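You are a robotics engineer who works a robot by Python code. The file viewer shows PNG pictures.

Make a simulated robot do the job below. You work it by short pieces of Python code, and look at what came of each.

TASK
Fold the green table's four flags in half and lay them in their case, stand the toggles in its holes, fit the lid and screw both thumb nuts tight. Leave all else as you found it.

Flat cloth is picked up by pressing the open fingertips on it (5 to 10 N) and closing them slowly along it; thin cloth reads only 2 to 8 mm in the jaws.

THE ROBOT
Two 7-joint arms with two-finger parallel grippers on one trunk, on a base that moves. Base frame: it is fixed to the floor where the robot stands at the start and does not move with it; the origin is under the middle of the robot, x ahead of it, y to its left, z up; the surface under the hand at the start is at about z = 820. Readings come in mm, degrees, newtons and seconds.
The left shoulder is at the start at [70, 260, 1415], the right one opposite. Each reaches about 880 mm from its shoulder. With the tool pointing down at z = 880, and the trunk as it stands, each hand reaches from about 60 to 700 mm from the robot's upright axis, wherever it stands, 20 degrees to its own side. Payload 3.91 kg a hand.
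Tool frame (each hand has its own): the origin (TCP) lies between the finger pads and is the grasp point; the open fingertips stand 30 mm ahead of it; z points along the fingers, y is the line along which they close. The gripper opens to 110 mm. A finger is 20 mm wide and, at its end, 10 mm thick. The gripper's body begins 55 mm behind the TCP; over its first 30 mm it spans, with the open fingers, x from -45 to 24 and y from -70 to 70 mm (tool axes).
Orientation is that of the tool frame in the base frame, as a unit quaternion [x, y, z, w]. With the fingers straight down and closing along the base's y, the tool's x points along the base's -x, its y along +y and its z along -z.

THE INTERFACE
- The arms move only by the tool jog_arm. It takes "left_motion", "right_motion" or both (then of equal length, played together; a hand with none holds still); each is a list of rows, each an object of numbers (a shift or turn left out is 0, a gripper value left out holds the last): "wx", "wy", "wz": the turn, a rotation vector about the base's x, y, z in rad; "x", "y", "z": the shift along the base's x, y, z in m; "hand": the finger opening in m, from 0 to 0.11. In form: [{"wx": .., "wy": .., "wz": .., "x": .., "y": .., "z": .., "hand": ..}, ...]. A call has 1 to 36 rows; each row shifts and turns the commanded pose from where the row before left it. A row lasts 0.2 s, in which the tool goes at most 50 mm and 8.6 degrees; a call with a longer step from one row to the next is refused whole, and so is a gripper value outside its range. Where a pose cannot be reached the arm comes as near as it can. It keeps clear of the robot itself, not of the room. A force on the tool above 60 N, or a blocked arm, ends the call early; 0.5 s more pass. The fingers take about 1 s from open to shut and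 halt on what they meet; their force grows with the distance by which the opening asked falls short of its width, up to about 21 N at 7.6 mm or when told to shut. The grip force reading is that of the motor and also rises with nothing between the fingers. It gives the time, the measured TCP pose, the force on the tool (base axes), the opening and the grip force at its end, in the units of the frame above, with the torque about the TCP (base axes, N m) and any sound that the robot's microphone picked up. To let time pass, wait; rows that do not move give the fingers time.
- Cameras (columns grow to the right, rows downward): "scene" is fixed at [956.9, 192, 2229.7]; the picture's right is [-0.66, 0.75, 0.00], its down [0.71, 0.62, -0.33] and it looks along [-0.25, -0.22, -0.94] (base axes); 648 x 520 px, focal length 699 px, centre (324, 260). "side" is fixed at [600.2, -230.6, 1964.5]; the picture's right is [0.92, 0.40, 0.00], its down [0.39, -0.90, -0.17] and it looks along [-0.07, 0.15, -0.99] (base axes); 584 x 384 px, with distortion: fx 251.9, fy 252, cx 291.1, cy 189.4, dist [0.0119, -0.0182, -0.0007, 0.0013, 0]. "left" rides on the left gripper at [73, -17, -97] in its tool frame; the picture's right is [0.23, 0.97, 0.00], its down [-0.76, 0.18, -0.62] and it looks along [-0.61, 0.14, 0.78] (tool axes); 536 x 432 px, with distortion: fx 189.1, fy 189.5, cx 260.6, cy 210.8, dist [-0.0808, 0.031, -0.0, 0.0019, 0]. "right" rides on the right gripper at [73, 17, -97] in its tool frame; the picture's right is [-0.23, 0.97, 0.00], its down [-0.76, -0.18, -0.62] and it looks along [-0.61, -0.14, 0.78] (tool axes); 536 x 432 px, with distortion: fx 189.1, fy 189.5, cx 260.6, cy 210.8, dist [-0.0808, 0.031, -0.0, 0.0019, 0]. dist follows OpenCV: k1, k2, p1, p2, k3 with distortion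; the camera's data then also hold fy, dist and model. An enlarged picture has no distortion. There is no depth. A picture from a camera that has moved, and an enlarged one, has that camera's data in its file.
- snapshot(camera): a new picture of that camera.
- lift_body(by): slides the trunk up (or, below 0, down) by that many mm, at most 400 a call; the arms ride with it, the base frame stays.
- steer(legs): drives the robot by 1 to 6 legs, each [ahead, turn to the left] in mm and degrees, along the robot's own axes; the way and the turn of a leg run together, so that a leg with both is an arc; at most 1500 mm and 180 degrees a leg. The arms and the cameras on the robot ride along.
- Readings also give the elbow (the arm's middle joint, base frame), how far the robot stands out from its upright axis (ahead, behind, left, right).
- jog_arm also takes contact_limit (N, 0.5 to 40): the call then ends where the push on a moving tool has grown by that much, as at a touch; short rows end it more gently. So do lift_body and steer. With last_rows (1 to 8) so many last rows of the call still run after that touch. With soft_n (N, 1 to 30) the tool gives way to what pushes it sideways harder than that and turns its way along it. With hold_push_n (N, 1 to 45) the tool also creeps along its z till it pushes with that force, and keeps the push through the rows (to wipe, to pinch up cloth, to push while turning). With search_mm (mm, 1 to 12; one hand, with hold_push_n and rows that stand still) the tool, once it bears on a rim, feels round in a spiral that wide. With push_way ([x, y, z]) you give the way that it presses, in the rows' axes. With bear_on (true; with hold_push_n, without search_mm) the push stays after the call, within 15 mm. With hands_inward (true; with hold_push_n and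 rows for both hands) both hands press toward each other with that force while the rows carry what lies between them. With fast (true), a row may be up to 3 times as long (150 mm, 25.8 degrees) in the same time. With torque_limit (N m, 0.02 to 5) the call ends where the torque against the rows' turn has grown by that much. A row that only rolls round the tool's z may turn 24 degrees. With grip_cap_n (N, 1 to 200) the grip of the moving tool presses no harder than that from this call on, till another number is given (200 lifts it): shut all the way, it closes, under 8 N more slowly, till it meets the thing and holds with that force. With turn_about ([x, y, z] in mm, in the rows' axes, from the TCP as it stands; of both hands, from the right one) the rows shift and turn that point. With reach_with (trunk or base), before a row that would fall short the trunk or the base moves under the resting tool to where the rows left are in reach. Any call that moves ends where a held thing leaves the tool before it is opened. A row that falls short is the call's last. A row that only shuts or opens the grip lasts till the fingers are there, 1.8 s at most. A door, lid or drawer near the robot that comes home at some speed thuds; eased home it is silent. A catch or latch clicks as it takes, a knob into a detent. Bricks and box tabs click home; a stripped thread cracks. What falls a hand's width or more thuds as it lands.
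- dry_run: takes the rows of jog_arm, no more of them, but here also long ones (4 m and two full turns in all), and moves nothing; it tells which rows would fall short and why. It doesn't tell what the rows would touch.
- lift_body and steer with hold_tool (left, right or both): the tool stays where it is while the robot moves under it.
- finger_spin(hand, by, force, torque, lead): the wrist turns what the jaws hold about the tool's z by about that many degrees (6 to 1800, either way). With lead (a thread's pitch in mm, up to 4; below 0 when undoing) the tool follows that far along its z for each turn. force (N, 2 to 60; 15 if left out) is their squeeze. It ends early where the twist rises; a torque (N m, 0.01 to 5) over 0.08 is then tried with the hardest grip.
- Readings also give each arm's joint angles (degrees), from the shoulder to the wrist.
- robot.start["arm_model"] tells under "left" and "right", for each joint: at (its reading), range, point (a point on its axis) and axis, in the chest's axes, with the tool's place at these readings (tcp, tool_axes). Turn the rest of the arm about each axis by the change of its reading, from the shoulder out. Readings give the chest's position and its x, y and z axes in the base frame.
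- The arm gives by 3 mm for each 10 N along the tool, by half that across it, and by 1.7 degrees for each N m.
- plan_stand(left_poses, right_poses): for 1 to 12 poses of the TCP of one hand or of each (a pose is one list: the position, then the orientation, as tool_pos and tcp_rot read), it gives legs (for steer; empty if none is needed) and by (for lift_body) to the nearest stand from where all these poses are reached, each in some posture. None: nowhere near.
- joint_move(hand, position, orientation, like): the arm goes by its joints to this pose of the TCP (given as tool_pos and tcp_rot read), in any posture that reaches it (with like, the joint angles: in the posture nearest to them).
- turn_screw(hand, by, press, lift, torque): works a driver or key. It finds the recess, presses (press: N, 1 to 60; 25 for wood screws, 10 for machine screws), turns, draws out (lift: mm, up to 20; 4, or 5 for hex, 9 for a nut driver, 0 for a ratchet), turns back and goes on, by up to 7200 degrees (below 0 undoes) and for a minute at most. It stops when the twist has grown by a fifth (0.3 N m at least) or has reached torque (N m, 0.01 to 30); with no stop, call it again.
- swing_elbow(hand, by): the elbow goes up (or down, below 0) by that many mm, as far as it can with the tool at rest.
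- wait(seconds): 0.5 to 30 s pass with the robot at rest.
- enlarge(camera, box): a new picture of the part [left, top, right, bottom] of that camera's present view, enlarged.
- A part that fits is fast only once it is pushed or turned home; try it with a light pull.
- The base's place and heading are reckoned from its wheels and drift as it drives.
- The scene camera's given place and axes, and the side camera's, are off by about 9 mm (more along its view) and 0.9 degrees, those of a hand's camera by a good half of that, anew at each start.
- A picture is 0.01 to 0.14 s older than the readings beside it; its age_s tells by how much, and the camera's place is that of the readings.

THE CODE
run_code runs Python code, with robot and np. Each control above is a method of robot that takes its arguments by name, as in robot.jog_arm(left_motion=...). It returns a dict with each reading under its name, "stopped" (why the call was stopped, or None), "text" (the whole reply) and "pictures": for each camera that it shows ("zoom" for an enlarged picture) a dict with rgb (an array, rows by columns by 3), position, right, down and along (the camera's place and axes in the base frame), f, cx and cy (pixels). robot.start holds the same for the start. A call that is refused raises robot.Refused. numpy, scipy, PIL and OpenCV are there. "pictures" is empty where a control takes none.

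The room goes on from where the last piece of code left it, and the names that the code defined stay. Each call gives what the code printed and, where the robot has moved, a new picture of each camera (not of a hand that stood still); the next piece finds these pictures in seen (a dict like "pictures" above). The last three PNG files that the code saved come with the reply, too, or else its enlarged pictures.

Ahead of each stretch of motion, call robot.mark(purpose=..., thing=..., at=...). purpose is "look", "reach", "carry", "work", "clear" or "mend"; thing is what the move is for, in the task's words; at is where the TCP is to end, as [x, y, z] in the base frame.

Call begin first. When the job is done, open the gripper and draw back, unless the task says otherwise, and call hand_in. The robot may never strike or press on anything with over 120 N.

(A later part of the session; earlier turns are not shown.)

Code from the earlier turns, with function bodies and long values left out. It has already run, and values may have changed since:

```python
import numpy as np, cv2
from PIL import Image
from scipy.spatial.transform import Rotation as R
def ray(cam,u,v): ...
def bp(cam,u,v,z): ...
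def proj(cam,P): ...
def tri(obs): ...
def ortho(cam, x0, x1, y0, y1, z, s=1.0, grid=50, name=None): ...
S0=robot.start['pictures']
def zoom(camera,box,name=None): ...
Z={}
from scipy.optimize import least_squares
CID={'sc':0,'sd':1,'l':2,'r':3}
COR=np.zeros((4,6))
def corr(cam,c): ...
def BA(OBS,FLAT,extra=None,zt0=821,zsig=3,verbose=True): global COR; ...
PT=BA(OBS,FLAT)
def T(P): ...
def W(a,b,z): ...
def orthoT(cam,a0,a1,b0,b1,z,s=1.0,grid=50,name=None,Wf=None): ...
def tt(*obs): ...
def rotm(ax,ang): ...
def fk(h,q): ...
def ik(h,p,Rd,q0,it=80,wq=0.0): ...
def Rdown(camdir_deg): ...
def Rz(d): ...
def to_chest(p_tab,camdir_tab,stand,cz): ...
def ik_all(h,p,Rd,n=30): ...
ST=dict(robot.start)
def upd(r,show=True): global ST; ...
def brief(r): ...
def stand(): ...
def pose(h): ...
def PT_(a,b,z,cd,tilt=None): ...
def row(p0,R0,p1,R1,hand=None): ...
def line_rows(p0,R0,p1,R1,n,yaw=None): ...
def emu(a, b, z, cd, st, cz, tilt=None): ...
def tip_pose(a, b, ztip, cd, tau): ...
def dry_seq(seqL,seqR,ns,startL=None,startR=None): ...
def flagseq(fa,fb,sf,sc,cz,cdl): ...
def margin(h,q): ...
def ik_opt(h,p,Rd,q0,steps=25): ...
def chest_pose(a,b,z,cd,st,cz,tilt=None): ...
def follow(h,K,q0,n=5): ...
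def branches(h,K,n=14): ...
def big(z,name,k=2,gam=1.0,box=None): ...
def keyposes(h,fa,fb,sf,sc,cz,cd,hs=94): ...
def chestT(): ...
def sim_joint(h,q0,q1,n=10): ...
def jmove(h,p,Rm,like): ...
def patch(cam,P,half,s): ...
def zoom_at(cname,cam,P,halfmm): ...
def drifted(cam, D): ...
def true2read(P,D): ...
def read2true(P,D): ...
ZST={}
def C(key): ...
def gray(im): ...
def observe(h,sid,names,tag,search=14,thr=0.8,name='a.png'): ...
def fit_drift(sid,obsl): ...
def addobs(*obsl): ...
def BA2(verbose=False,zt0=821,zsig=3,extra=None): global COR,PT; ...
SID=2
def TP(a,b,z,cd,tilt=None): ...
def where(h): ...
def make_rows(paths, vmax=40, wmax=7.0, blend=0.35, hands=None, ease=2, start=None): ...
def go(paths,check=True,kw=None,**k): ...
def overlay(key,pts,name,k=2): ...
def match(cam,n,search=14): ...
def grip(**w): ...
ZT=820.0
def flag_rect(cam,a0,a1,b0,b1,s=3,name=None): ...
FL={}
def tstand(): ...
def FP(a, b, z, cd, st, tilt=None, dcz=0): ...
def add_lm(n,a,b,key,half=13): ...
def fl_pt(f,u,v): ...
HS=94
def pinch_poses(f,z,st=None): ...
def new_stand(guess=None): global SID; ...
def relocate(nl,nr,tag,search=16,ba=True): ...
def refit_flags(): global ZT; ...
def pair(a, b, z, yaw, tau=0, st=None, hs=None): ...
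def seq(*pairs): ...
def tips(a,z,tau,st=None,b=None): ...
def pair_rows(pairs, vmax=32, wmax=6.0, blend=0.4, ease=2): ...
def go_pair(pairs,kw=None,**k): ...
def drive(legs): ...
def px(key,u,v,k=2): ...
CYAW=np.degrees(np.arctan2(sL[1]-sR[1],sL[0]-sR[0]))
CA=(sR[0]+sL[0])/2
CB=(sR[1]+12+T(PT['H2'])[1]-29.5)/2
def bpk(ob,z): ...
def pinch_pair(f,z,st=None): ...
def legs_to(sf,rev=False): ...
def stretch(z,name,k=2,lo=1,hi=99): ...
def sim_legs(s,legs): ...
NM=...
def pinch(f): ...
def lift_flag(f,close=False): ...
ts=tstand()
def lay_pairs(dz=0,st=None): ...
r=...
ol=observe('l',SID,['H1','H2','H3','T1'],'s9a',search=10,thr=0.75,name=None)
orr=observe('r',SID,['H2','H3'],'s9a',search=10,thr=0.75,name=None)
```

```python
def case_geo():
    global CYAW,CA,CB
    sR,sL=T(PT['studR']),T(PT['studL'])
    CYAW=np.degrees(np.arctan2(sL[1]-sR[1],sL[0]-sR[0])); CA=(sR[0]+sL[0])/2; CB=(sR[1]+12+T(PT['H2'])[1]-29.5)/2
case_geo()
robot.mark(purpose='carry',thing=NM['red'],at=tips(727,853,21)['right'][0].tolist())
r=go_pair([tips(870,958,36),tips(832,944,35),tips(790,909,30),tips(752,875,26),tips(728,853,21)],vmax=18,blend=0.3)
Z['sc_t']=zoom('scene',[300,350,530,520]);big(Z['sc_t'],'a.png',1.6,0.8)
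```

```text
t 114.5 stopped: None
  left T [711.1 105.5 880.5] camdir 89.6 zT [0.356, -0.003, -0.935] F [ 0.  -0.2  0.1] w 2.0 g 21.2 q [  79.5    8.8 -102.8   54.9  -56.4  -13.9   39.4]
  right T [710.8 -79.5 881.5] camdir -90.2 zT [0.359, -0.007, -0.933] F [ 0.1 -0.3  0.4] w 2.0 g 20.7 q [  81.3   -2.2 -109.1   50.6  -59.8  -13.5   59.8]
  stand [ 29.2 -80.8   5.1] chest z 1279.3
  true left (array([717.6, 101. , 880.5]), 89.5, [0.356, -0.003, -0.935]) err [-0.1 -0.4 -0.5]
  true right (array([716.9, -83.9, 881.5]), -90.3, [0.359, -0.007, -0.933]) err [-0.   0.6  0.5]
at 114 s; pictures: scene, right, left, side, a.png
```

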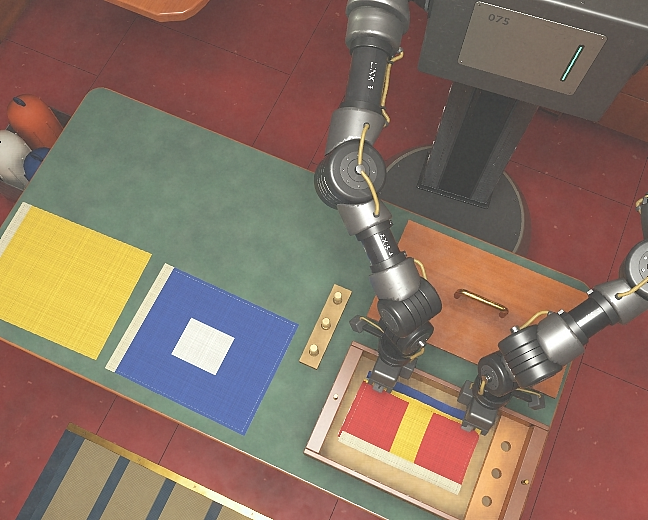

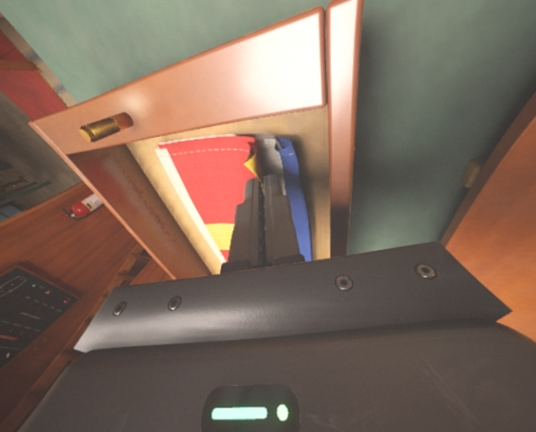

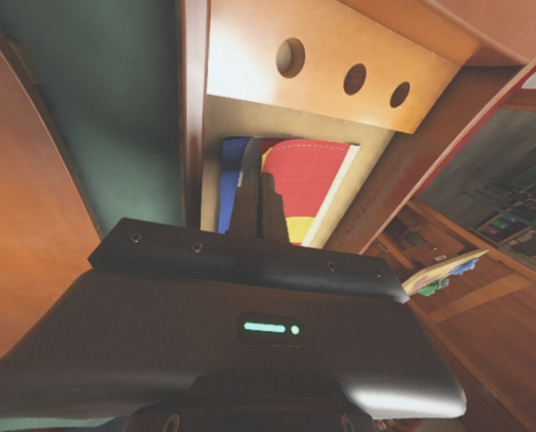

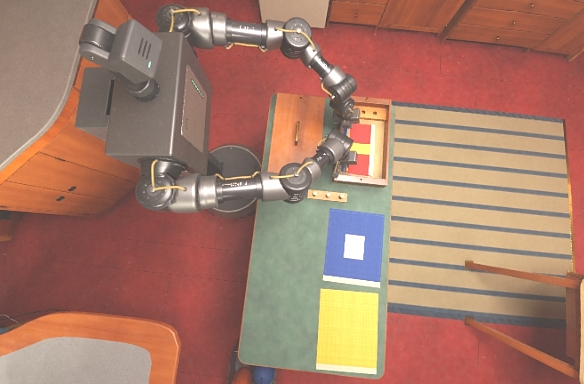

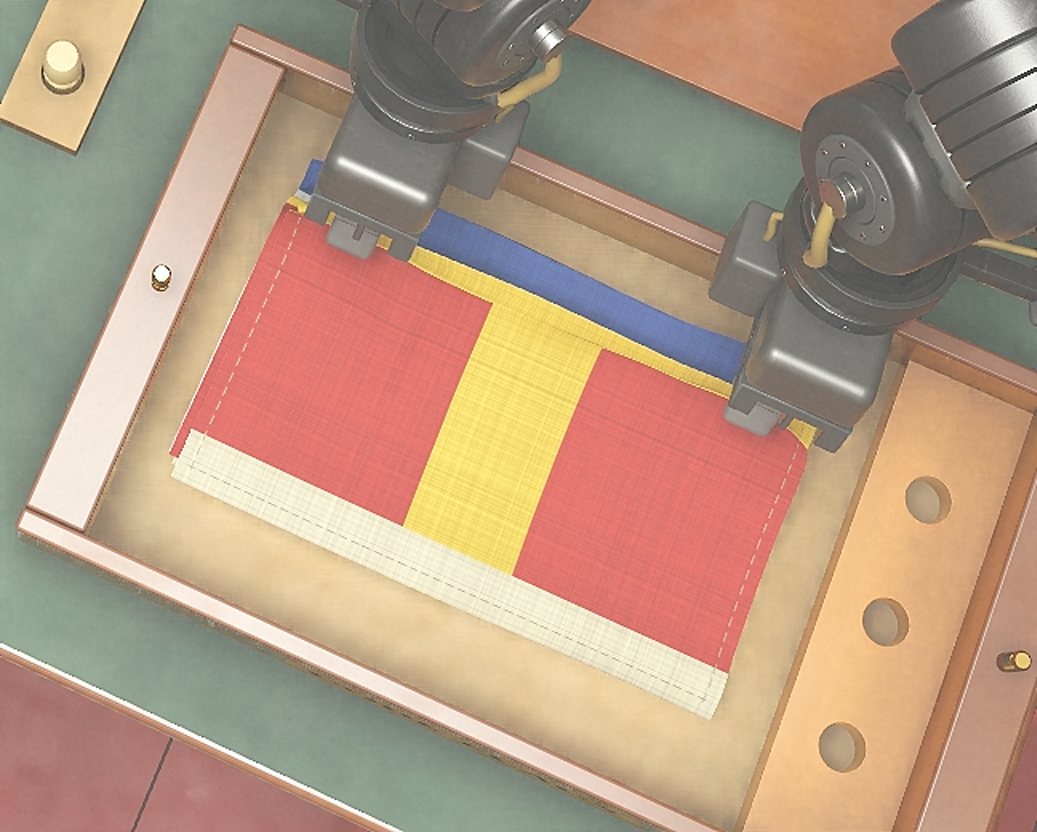

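```python
ts=tstand()
def drag_plan(f,sf,ca,off=0):
    y=FL[f]['yaw']; p0=fl_pt(f,-106,off); p1=p0+[ca-FL[f]['c'][0],0]; c1=np.array([ca,FL[f]['c'][1]])
    park=FP(c1[0]-190,c1[1]-230,990,180+y+20,sf)
    L=[FP(*p0,990,y,sf),FP(*p0,848,y,sf),FP(*p1,848,y,sf),FP(p1[0]+60,p1[1],900,y,sf),pair(*c1,900,y,0,sf,HS)['left'],pair(*c1,848,y,0,sf,HS)['left']]
    Rr=[park,park,park,park,pair(*c1,900,y,0,sf,HS)['right'],pair(*c1,848,y,0,sf,HS)['right']]
    return L,Rr
up=[tips(718,885,20),tips(710,938,15)]
for hd in(-52,-56):
    sf=np.array([ts[0]-2,ts[1]-2,hd]); L,Rr=drag_plan('blue',sf,515)
    print(hd,dry_seq([up[1]['left']]+L,[up[1]['right']]+Rr,[2,7,3,6,2,4,2]))
```

```text
-52 every row is in reach
-56 right hand would fall short: row 25, 26 (row 25: joint 2 at its end (1 is at the shoulder); short by 25.0 mm and 0.0 degrees; the last pose is in reach with the trunk moved by -100.0 mm; with reach_with the robot looks for a place from which the rows are in reach)
at 114 s; pictures: scene, side
```

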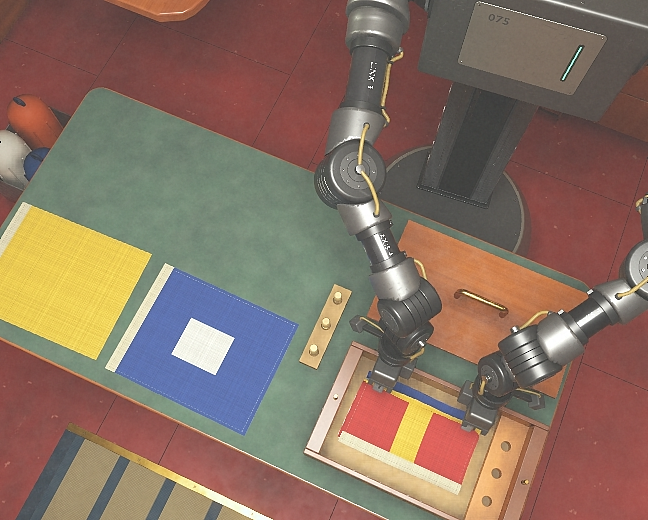

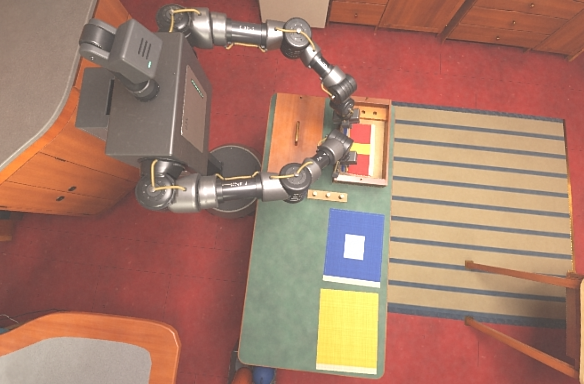

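```python
def release_to(nextL,nextR,wl=60,wr=60,dz=0):
    r=grip(left=15,right=15)
    u=[tips(720,883+dz,20),tips(712,938,15)]
    rows=make_rows({'left':[p['left'] for p in u]+[nextL],'right':[p['right'] for p in u]+[nextR]},vmax=30,wmax=6.5,blend=0.4)
    rows['left_motion'][4]['hand']=wl/1000; rows['right_motion'][4]['hand']=wr/1000
    t=robot.dry_run(**rows)['text']; print(t)
    if t.startswith('every'): return upd(robot.jog_arm(**rows))
sf=np.array([ts[0]-2,ts[1]-2,-52]); L,Rr=drag_plan('blue',sf,510)
robot.mark(purpose='clear',thing=NM['red'],at=tips(712,938,15)['right'][0].tolist())
r=release_to(L[0],Rr[0])
if r:
    robot.mark(purpose='reach',thing=NM['blue'],at=TP(*fl_pt('blue',-106,0),851,0)[0].tolist())
    r=drive([[0,(sf[2]-ts[2])/1.012]])
Z['sc_t']=zoom('scene',[300,350,530,520]);big(Z['sc_t'],'a.png',1.6,0.8)
```

```text
t 115.0 stopped: None
  left T [711.5 105.5 880.3] camdir 89.6 zT [0.355, -0.001, -0.935] F [0.  0.  0.2] w 14.8 g 0.1 q [  79.5    8.8 -102.9   54.7  -56.3  -13.9   39.4]
  right T [711.  -79.6 881.2] camdir -90.2 zT [0.359, -0.007, -0.933] F [ 0.2 -0.5  0.3] w 14.8 g 0.2 q [  81.2   -2.2 -109.2   50.4  -59.7  -13.5   59.7]
  stand [ 29.2 -80.8   5.1] chest z 1279.3
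every row is in reach
t 117.8 stopped: None
  left T [682.4 270.8 991.3] camdir 55.7 zT [0.0, -0.006, -1.0] F [-0.3 -0.3  0.4] w 60.1 g 0.1 q [  95.4   13.9 -121.5   41.4  -72.8   26.2   -9.7]
  right T [ 680.5 -160.2  990.2] camdir -104.2 zT [0.002, 0.005, -1.0] F [ 0.2  0.2 -0.1] w 60.1 g 0.1 q [  97.1    6.2 -115.6   59.3  -71.4   18.6   74.2]
  stand [ 29.2 -80.8   5.1] chest z 1279.4
t 121.0 stopped: None
  left T [ 667.5 -465.6  990.3] camdir -3.8 zT [-0.005, -0.003, -1.0] F [0.2 0.2 0.3] w 60.1 g 0.1 q [  95.3   13.7 -121.6   41.1  -72.8   26.2   -9.7]
  right T [ 294.5 -681.2  990.6] camdir -163.7 zT [0.006, -0.0, -1.0] F [-0.1  0.1  0.1] w 60.1 g 0.1 q [  97.1    6.4 -115.4   59.7  -71.5   18.3   74.4]
  stand [ 29.7 -84.  -54.4] chest z 1279.4
planned [ 35.3 -83.8 -51.3] reckoned [ 35.8 -86.9 -52.6]
at 121 s; pictures: scene, right, left, side, a.png
```

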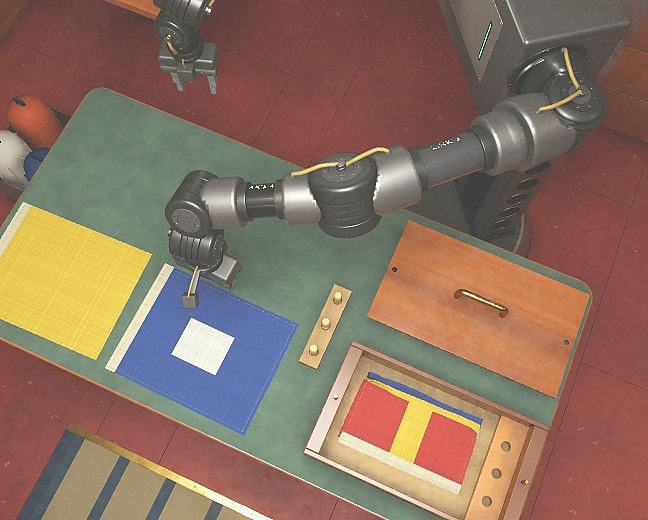

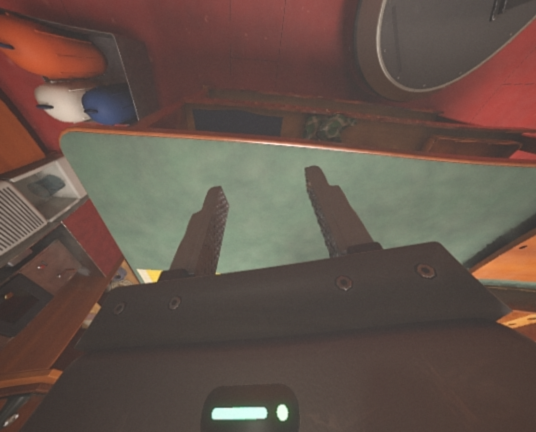

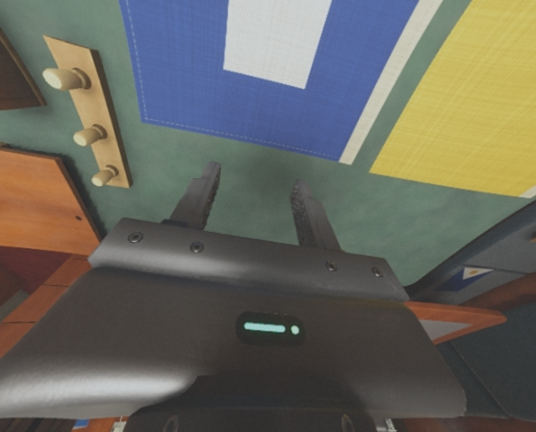

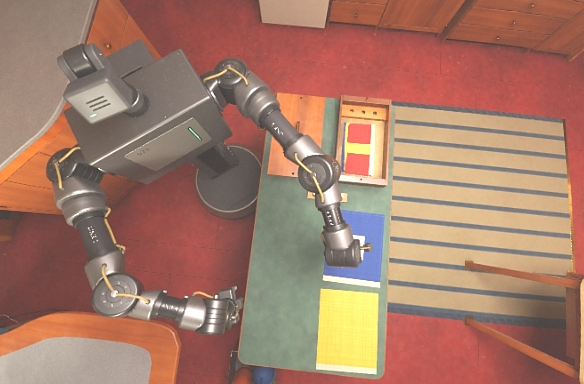

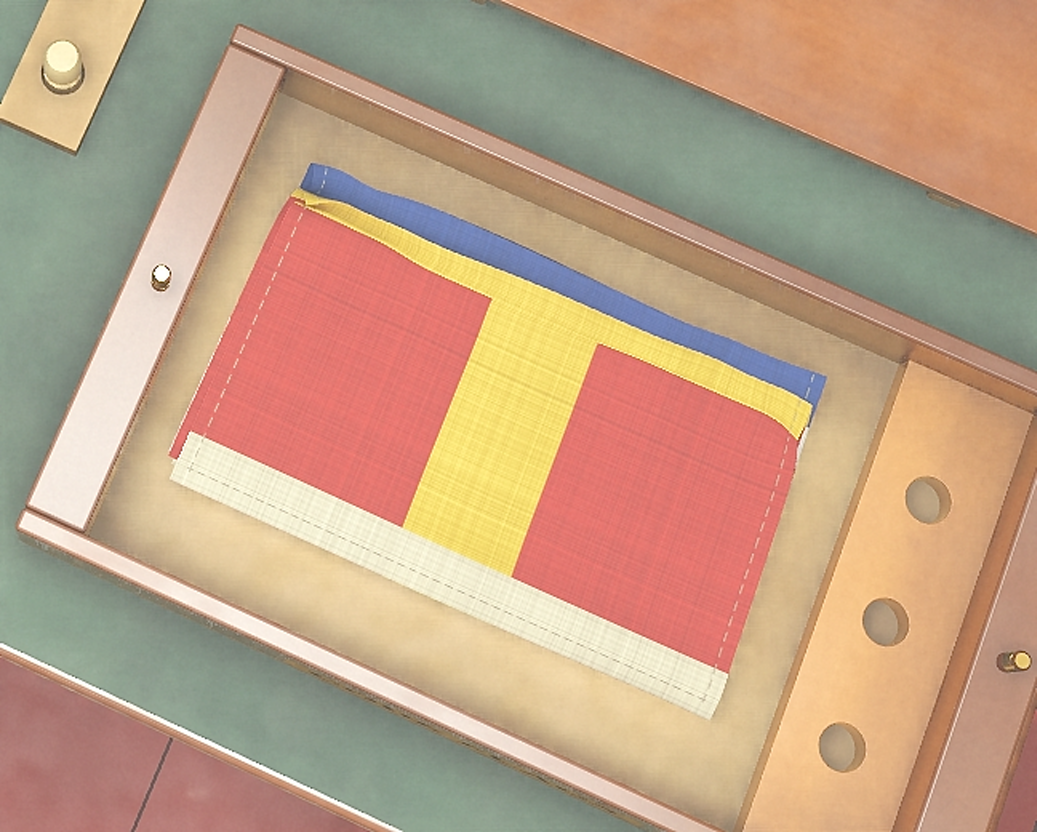

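```python
Z['sc_t']=zoom('scene',[335,360,495,470]);big(Z['sc_t'],'a.png',2,0.9)
Z['sd_t']=zoom('side',[315,110,405,185]);big(Z['sd_t'],'b.png',2,1.2)
ol=observe('l',SID,['T1','T2','T3','rackNL','rackNR','rackFR','blueNL','blueNR','yelNL','b1'],'s10a',search=10,thr=0.8,name=None)
fit_drift(SID,[ol]); addobs(ol); print(tstand(),where('left'))
```

```text
T1 0.84 [1.2 0. ] | T2 0.85 [1.2 0.2] | T3 0.84 [1.2 0. ] | rackNL 0.00 [  1. -10.] | rackNR 0.92 [1.2 0.2] | rackFR 0.85 [1.5 0.5] | blueNL 0.99 [1.5 0.2] | blueNR 0.99 [3.  0.5] | yelNL 0.99 [3.2 0.2] | b1 0.99 [2.8 1. ] | 
drift [3.18, 13.5, 1.58] rms 0.20
[ 35.2 -84.3 -52.8] (array([ 683.2, -448.3,  990.3]), -2.2, [-0.005, -0.003, -1.0])
at 121 s; pictures: a.png, b.png
```

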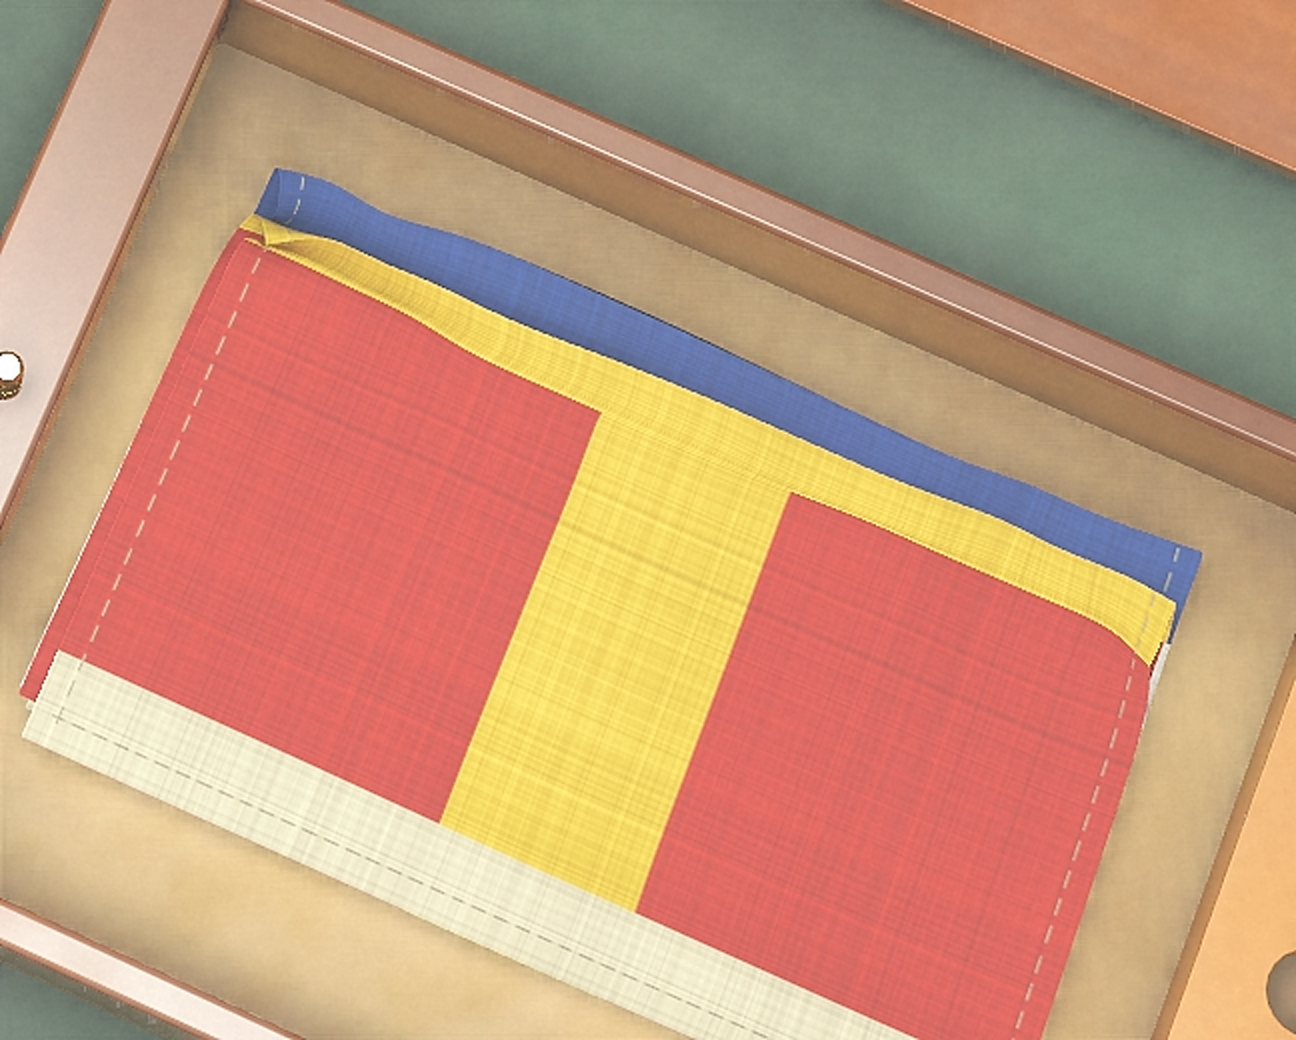

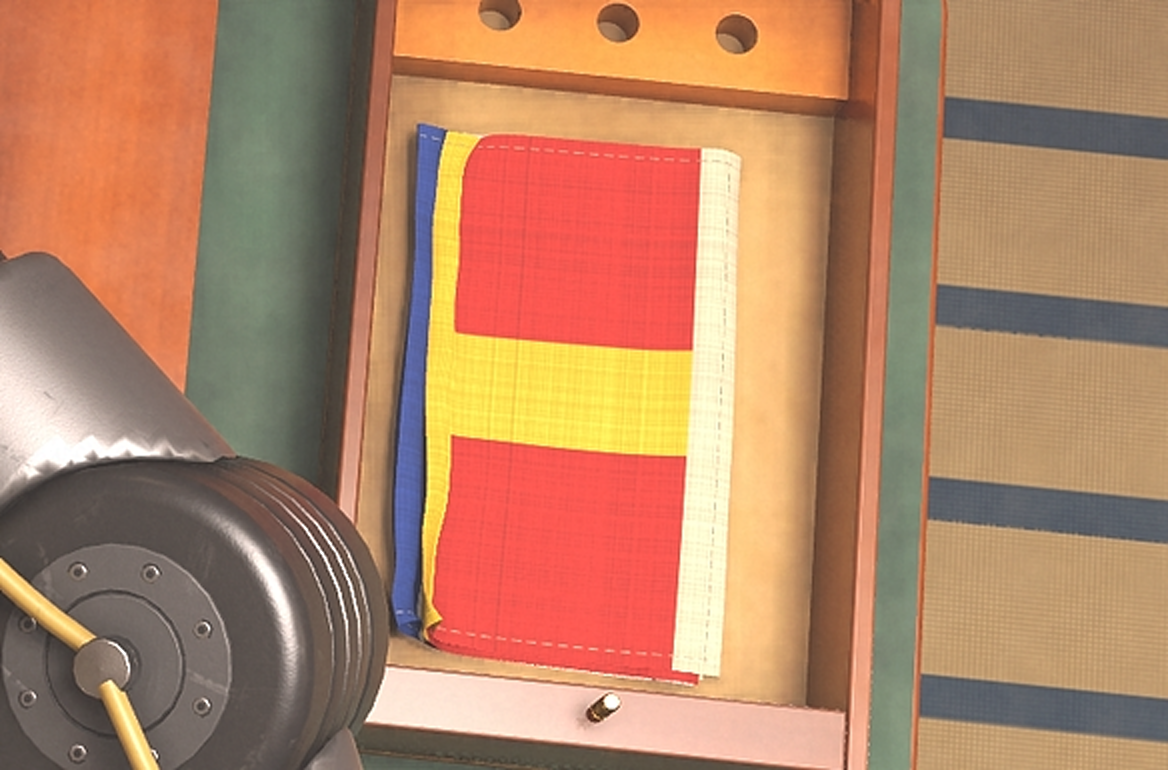

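```python
print('red fold R',tt(px('sc_t',268,243),px('sd_t',441,622)),'red fold L',tt(px('sc_t',1174,602),px('sd_t',446,131)))
print('white fold R',tt(px('sc_t',275,169),px('sd_t',398,631)),'white fold L',tt(px('sc_t',1201,552),px('sd_t',418,124)))
print('edge R',tt(px('sc_t',22,736),px('sd_t',719,677)))
def slide(f,ca,off=0):
    y=FL[f]['yaw']; p0=fl_pt(f,-106,off); d=ca-FL[f]['c'][0]
    robot.mark(purpose='reach',thing=NM[f],at=TP(*p0,851,y)[0].tolist())
    r=go({'left':[TP(*p0,854.5,y)]},vmax=32)
    if not r: return None
    p,Rm=TP(*p0,854.5,y); p1=TP(p0[0]+d,p0[1],854.5,y)[0]
    rows=[{}]*4+make_rows({'left':[(p1,Rm)]},vmax=22,start={'left':(p,Rm)})['left_motion']
    print(robot.dry_run(left_motion=rows)['text'])
    robot.mark(purpose='work',thing=NM[f],at=(p1-[0,0,3.5]).tolist())
    r=upd(robot.jog_arm(left_motion=rows,hold_push_n=5)); print(where('left')); return r
r=slide('blue',510)
```

```text
red fold R (array([ 723.7, -107. ,  849.4]), array([0.6, 0.6])) red fold L (array([713.3, 128.1, 840.7]), array([0.6, 0.6]))
white fold R (array([ 705.5, -112.4,  846.4]), array([0.4, 0.4])) white fold L (array([699.8, 129.8, 842.1]), array([0.4, 0.4]))
edge R (array([ 854.1, -115.6,  830.6]), array([0., 0.]))
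t 122.7 stopped: None
  left T [ 666.3 -461.2  854.5] camdir -3.3 zT [0.0, 0.002, -1.0] F [ 0.1 -0.1  0. ] w 60.1 g 0.1 q [  79.7    6.3 -131.5   23.   -59.8   33.    -9.4]
  right T [ 294.  -681.9  990.5] camdir -163.7 zT [0.006, -0.0, -1.0] F [ 0.1  0.1 -0.1] w 60.1 g 0.0 q [  97.1    6.4 -115.4   59.7  -71.5   18.3   74.4]
  stand [ 29.8 -84.  -54.4] chest z 1279.4
  true left (array([ 681.9, -443.9,  854.5]), -1.7, [0.0, 0.002, -1.0]) err [-0.7 -0.9  0. ]
every row is in reach
t 126.9 stopped: None
  left T [ 389.7 -453.4  851.3] camdir -3.1 zT [0.006, -0.001, -1.0] F [4.1 0.5 5.5] w 60.1 g 0.0 q [  77.2    8.1 -103.    80.7  -73.6  -10.4   33.7]
  right T [ 294.1 -681.5  990.7] camdir -163.7 zT [0.006, -0.0, -1.0] F [ 0.   0.1 -0.1] w 60.1 g 0.0 q [  97.1    6.4 -115.4   59.7  -71.5   18.3   74.4]
  stand [ 29.8 -84.  -54.4] chest z 1279.4
(array([ 405.2, -443.8,  851.3]), -1.5, [0.006, -0.001, -1.0])
at 127 s; pictures: scene, left, side
```

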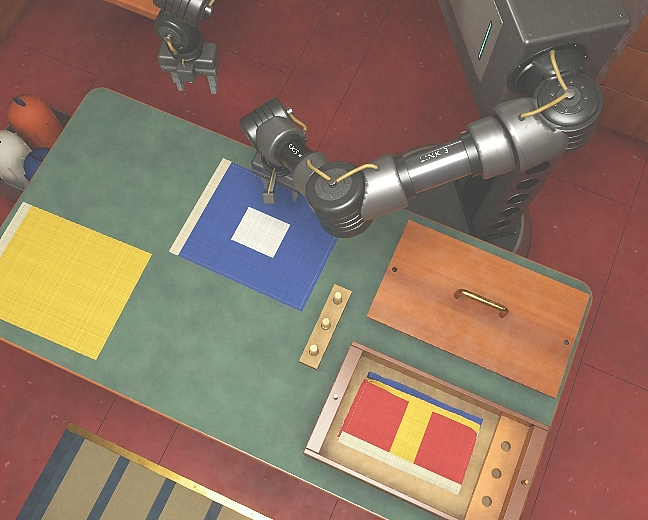

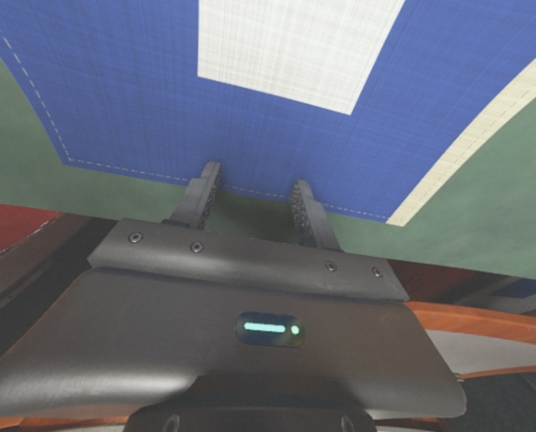

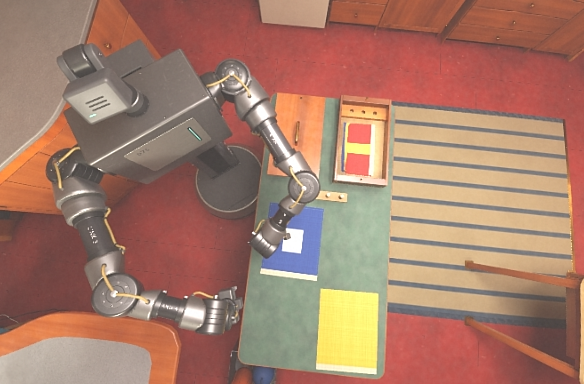

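```python
Z['sc_b2']=zoom('scene',[155,145,355,320])
def corners_fit(key,f,guess,which,name='a.png'):
    # finds the named corners near their guessed places in an ortho picture and fits the 250x320 rectangle
    s=3; a0,a1,b0,b1=guess[0]-150,guess[0]+150,guess[1]-190,guess[1]+190
    im=orthoT(C(key),a0,a1,b0,b1,ZT,s,0)
    hsv=cv2.cvtColor(cv2.GaussianBlur(im,(0,0),1),cv2.COLOR_RGB2HSV).astype(int)
    green=(hsv[...,0]>42)&(hsv[...,0]<90)&(hsv[...,2]<185)&(hsv[...,1]>25)
    m=cv2.morphologyEx((~green).astype(np.uint8),cv2.MORPH_OPEN,np.ones((5,5)))
    cs,_=cv2.findContours(m,cv2.RETR_LIST,cv2.CHAIN_APPROX_NONE); P=np.vstack([c[:,0] for c in cs]); P=np.c_[a1-(P[:,1]+.5)/s,b1-(P[:,0]+.5)/s]
    def dist(x,P):
        y=np.radians(x[2]); q=(P-x[:2])@np.array([[np.cos(y),-np.sin(y)],[np.sin(y),np.cos(y)]]); return np.maximum(np.abs(q[:,0])-125-x[3],np.abs(q[:,1])-160-x[3])
    x=np.array([*guess,0.])
    for thr in(9,4,2):
        Q=P[np.abs(dist(x,P))<thr]; x=least_squares(dist,x,args=(Q,),loss='cauchy',f_scale=1).x
    FL[f]=dict(c=x[:2],yaw=x[2]); print(f,np.round(x,2).tolist(),len(Q))
    bx=np.array([fl_pt(f,u,v) for u,v in((125,160),(125,-160),(-125,-160),(-125,160))]); pxs=np.c_[(b1-bx[:,1])*s,(a1-bx[:,0])*s]
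    cv2.polylines(im,[pxs.astype(np.int32)],True,(255,0,255),1); Image.fromarray(im).save(name)
corners_fit('sc_b2','blue',(513,-445,-1.3),None)
```

```text
blue [512.76, -445.28, -1.36, -0.27] 2483
at 127 s; pictures: a.png
```

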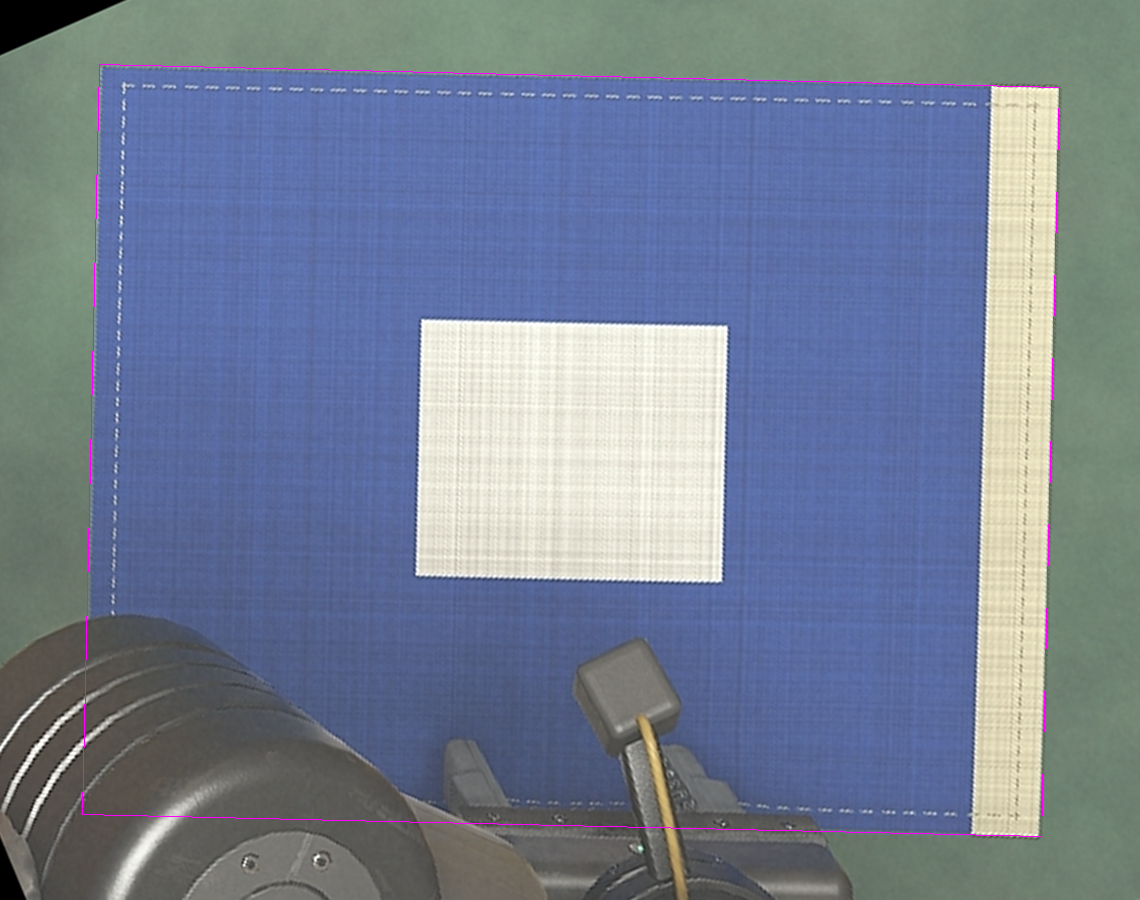

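```python
def cmd_pose(h):
    p,Rm=pose(h); F=np.array(ST[h+'_ft_force']); z=Rm[:,2]; Fa=(F@z)*z
    return p-0.3*Fa-0.15*(F-Fa),Rm
def hop_and_pinch(f):
    robot.mark(purpose='reach',thing=NM[f],at=pinch_pair(f,851)['right'][0].tolist())
    pl,Rl=pose('left'); pr,Rr_=pose('right'); hi=pinch_pair(f,885); lo=pinch_pair(f,854.5)
    mid=(pr+0.3*(hi['right'][0]-pr),Rr_)
    rows=make_rows({'left':[(pl+[0,0,32],Rl),hi['left'],lo['left']],'right':[(pr+0.12*(hi['right'][0]-pr),Rr_),(hi['right'][0]+[0,0,10],hi['right'][1]),lo['right']]},vmax=32,blend=0.45,start={'left':cmd_pose('left')})
    t=robot.dry_run(**rows)['text']; print(t)
    if not t.startswith('every'): return None
    r=upd(robot.jog_arm(**rows)); print([np.round(pose(h)[0]-lo[h][0],1) for h in lo])
    if max(np.linalg.norm((pose(h)[0]-lo[h][0])[:2]) for h in lo)>2.5: return None
    robot.mark(purpose='work',thing=NM[f],at=pinch_pair(f,851)['right'][0].tolist())
    rows=[{}]*5+[{'hand':w/1000,'wz':2e-4*(-1)**i} for i,w in enumerate((55,50,45,40,35,30,25,20,15,0))]+[{}]*3
    r=upd(robot.jog_arm(left_motion=rows,right_motion=rows,hold_push_n=7)); print(where('left'),where('right')); return r
r=hop_and_pinch('blue')
```

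```text
every row is in reach
t 130.0 stopped: None
  left T [ 589.7 -461.8  854.2] camdir -2.7 zT [-0.004, 0.003, -1.0] F [ 0.1 -0.1  0.2] w 60.1 g 0.0 q [  82.8   14.  -116.7   52.8  -62.9   11.1    4.5]
  right T [ 403.1 -452.8  854.1] camdir -183.1 zT [0.004, -0.001, -1.0] F [ 0.   0.  -0.1] w 60.1 g 0.2 q [  79.9  -19.4 -114.3   50.8  -67.6    5.3  112.2]
  stand [ 29.7 -84.  -54.4] chest z 1279.3
[array([-1.6,  0.4, -0.3]), array([-0.3,  0.2, -0.4])]
t 134.5 stopped: None
  left T [ 589.4 -461.5  851.4] camdir -2.7 zT [0.0, 0.0, -1.0] F [-1.   3.3  8.5] w 1.8 g 20.7 q [  82.4   13.8 -116.7   52.1  -62.6   10.9    4.2]
  right T [ 403.2 -452.5  850.9] camdir -182.8 zT [0.002, -0.0, -1.0] F [ 0.5 -0.9  4.8] w 1.8 g 21.6 q [  79.4  -19.9 -114.7   49.2  -67.4    5.7  111.1]
  stand [ 29.7 -84.  -54.4] chest z 1279.3
(array([ 605. , -446.3,  851.4]), -1.2, [0.0, 0.0, -1.0]) (array([ 418.6, -442.4,  850.9]), 178.7, [0.002, -0.0, -1.0])
at 135 s; pictures: scene, right, left, side
```

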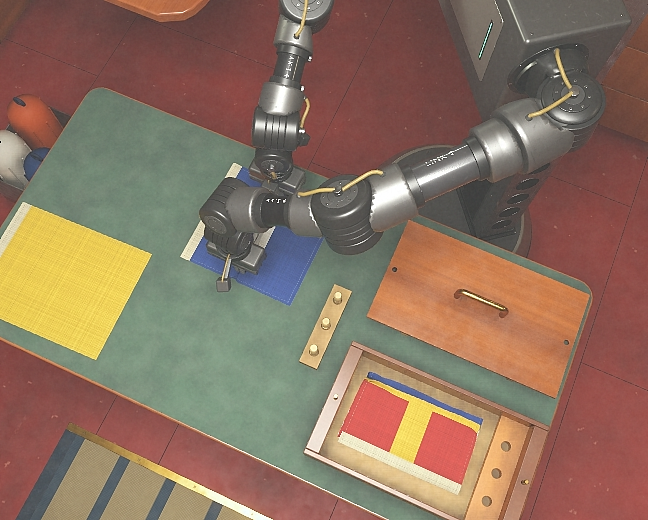

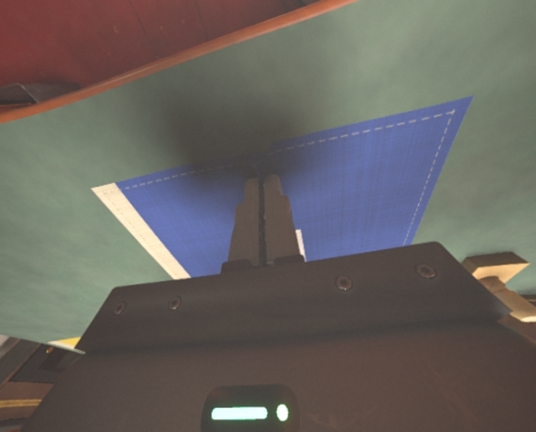

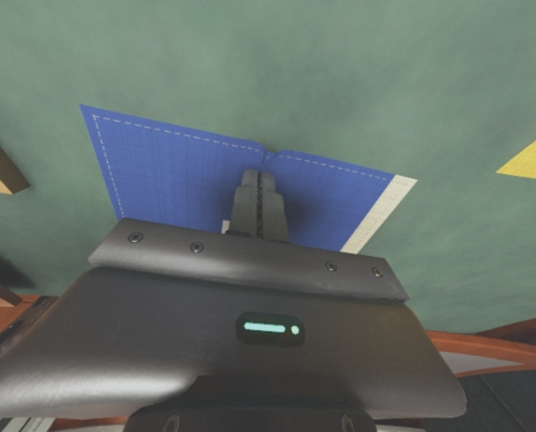

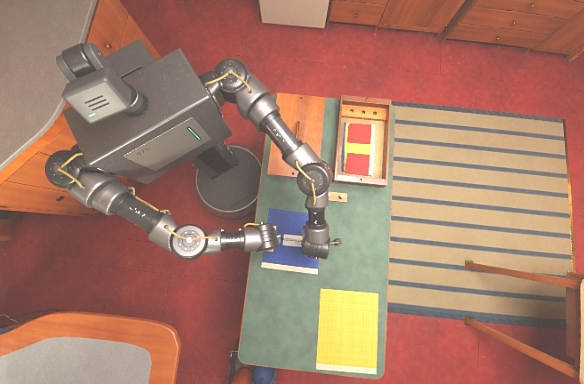

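```python
ts=tstand(); SCASE=np.array([ts[0],ts[1],5.])
r=lift_flag('blue')
if r:
    robot.mark(purpose='carry',thing=NM['blue'],at=tips(726,852,21)['right'][0].tolist())
    r=drive([[0,(5-ts[2])/1.02]])
    ol=observe('l',SID,['H1','H2','H3','T1'],'s11a',search=12,thr=0.75,name=None)
    orr=observe('r',SID,['H2','H3'],'s11a',search=12,thr=0.75,name=None)
    Z['r_11a']=zoom('right',[230,0,450,200]);ZST['r_11a']=SID;big(Z['r_11a'],'a.png',2,0.7)
    Z['l_11a']=zoom('left',[20,40,300,250]);ZST['l_11a']=SID;big(Z['l_11a'],'b.png',2,0.7)
```

```text
21 every row is in reach
t 139.2 stopped: None
  left T [ 596.  -675.8 1085.8] camdir 29.9 zT [0.281, -0.498, -0.82] F [-0.3  0.1  0.2] w 1.8 g 21.2 q [  96.5   -0.4 -107.9   34.   -54.9    0.4   33.5]
  right T [ 435.  -770.  1086.9] camdir -150.0 zT [0.282, -0.498, -0.82] F [-0.1 -0.4  0.8] w 1.8 g 21.6 q [ 100.5   -9.4 -126.1   35.5  -54.8    7.1   60. ]
  stand [ 29.8 -84.  -54.4] chest z 1280.2
t 142.9 stopped: None
  left T [ 831.6   88.3 1086.2] camdir 88.9 zT [0.57, -0.016, -0.822] F [-0.1 -0.5  0. ] w 1.8 g 20.8 q [  96.5   -0.8 -107.9   33.2  -55.2    0.4   33.6]
  right T [ 827.7  -98.2 1086.6] camdir -91.1 zT [0.575, -0.01, -0.818] F [ 0.4 -0.2  0.6] w 2.0 g 21.3 q [ 100.7   -8.7 -125.5   36.7  -54.3    6.3   60. ]
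  stand [ 31.  -83.1   4.2] chest z 1280.2
planned [ 35.3 -84.4   3.9] reckoned [ 36.5 -83.5   3.8]
T1 0.81 [0.  4.5] | 
H2 0.50 [-1.2  5.2] | H3 0.93 [-1.2  5.2] |
at 143 s; pictures: scene, right, left, side, a.png, b.png
```

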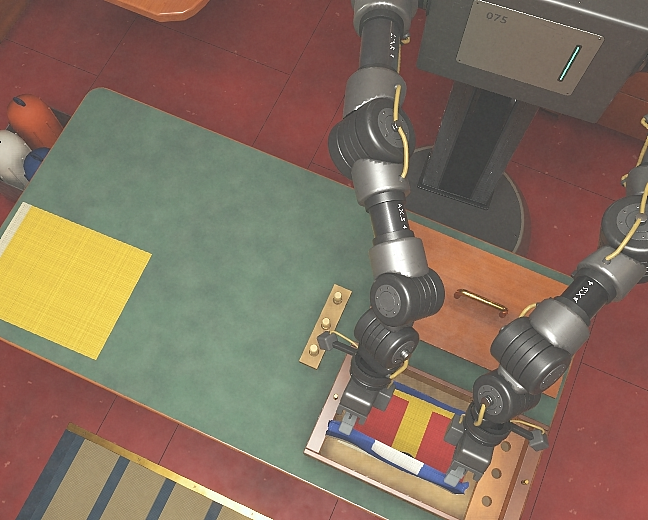

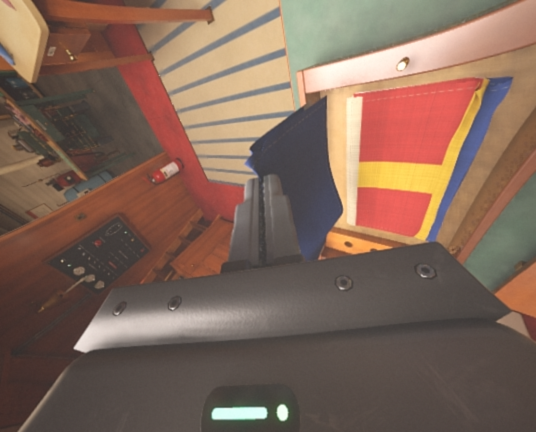

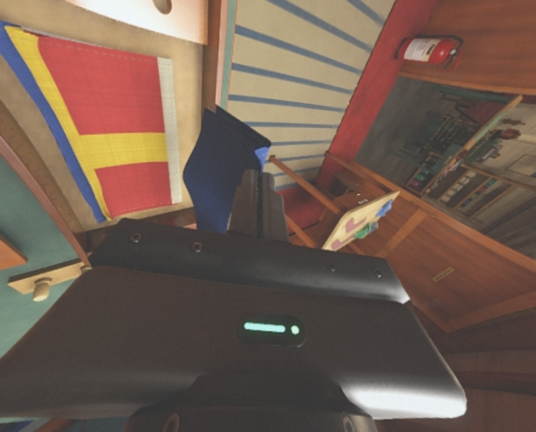

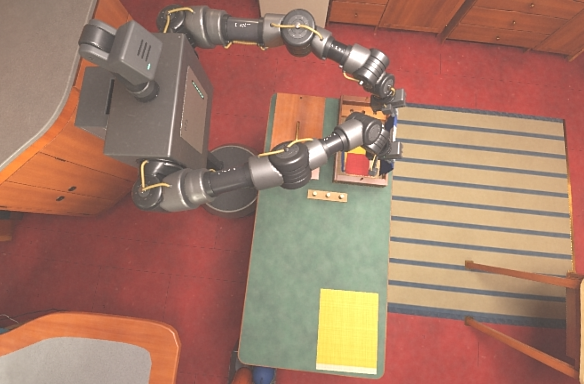

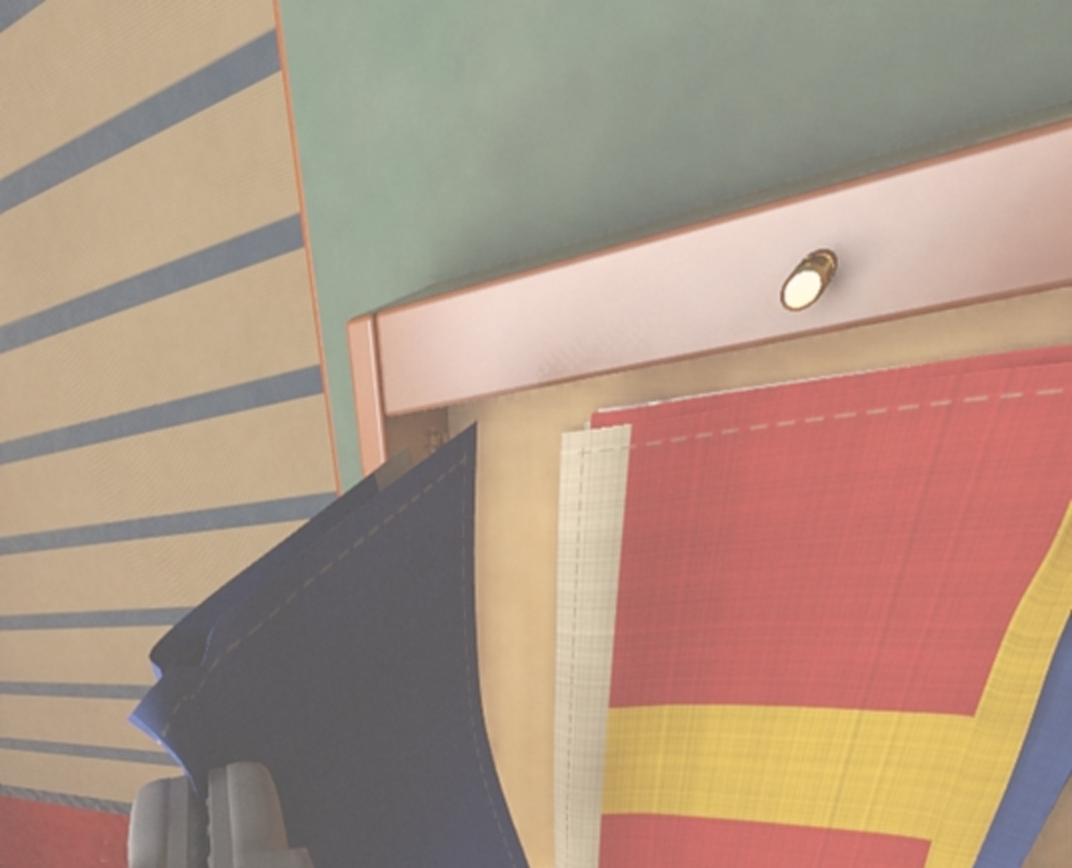

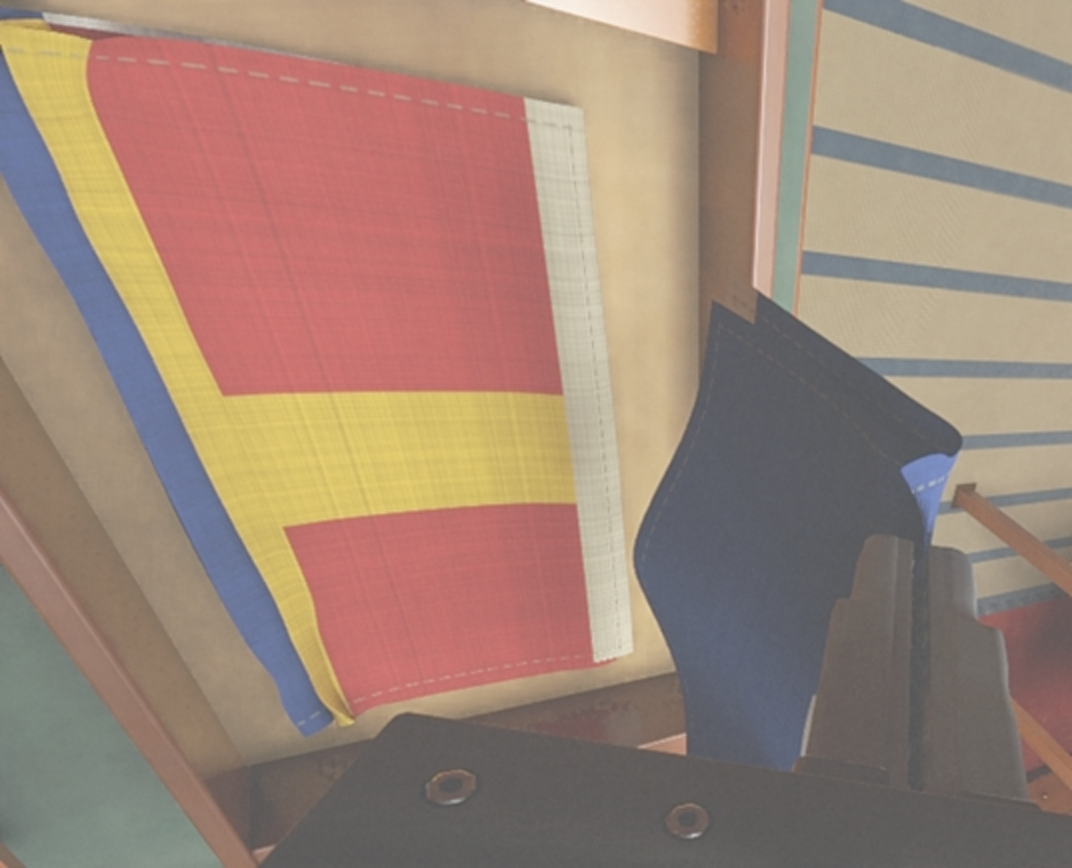

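```python
orr['studR']=px('r_11a',802,290)
fit_drift(SID,[ol,orr]); print(tstand(),where('left'),where('right'))
def toolcam(key,h):
    # that picture's camera expressed in the tool frame
    c=dict(Z[key]); s=1 if h=='right' else -1
    p,Rm=pose(h); cur=seen[h] if h in seen else None
    c.update(CT[h]); return corr(c,COR[CID[h[0]]])
CT={}
for h in('left','right'):
    p=np.array(robot.start[h+'_tool_pos']); Rm=R.from_quat(robot.start[h+'_tcp_rot']).as_matrix(); c=S0[h]
    CT[h]=dict(position=Rm.T@(c['position']-p),right=Rm.T@c['right'],down=Rm.T@c['down'],along=Rm.T@c['along'])
def on_x(c,u,v,x=10): o,d=ray(c,u,v); return o+d*(x-o[0])/d[0]
c=toolcam('r_h','right')
for u,v in((720,641),(790,630),(850,739),(900,742),(965,866),(325,727),(270,738)): print((u,v),on_x(c,*px('r_h',u,v)[1:]))
for z in(938,):
    print(z,[bpk(px('r_11a',u,v),z) for u,v in((476,423),(410,450),(478,700),(524,866))]); print([bpk(px('l_11a',u,v),z) for u,v in((714,300),(728,270),(635,560),(685,710))])
```

```text
drift [7.06, -5.55, -0.55] rms 0.18
[ 36.8 -86.2   3.6] (array([ 839. ,   77.5, 1086.2]), 88.3, [0.57, -0.021, -0.822]) (array([ 833.3, -109. , 1086.6]), -91.7, [0.575, -0.016, -0.818])
(720, 641) [10.  26.6 27.5]
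(790, 630) [10.  35.  26.5]
(850, 739) [10.  35.8  0.7]
(900, 742) [10.  40.2 -1.6]
(965, 866) [ 10.   39.9 -21.7]
(325, 727) [ 10.  -25.3  27.2]
(270, 738) [ 10.  -33.1  27.4]
938 [array([ 845.2, -141.9,  938. ]), array([ 862.4, -138.5,  938. ]), array([847.7, -69.4, 938. ]), array([834.7,  -9.7, 938. ])]
[array([858.8,  99.9, 938. ]), array([863.1, 108.4, 938. ]), array([829.8,  12.2, 938. ]), array([846.7, -68.8, 938. ])]
at 143 s; pictures: none, as the robot has not moved
```

```python
r=go_pair([tips(857,1030,35),tips(870,960,36),tips(832,946,35),tips(790,911,32),tips(757,872,30),tips(728,849,28)],vmax=18,blend=0.3)
Z['sc_t']=zoom('scene',[300,350,530,520]);big(Z['sc_t'],'a.png',1.6,0.8)
Z['r_t']=zoom('right',[140,100,350,260]);ZST['r_t']=SID;big(Z['r_t'],'b.png',1.6,0.8)
```

```text
t 149.1 stopped: None
  left T [706.7 110.3 875.3] camdir 90.1 zT [0.473, -0.0, -0.881] F [ 0.1 -0.1  0.4] w 1.8 g 21.1 q [  79.7   14.9 -107.3   67.6  -48.5  -22.8   45.4]
  right T [707.6 -75.2 875.8] camdir -89.9 zT [0.468, 0.004, -0.884] F [ 0.2 -0.3  0.5] w 2.0 g 20.6 q [ 51.8   0.  -45.8  58.5 -51.1 -69.8   5.9]
  stand [ 31.  -83.1   4.2] chest z 1279.9
  true left (array([714.2, 100.7, 875.3]), 89.5, [0.473, -0.005, -0.881]) err [ 0.  -0.8 -0.2]
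  true right (array([713.4, -84.8, 875.8]), -90.4, [0.468, -0.001, -0.884]) err [ 0.1 -0.2  0.3]
at 149 s; pictures: scene, right, left, side, a.png, b.png
```

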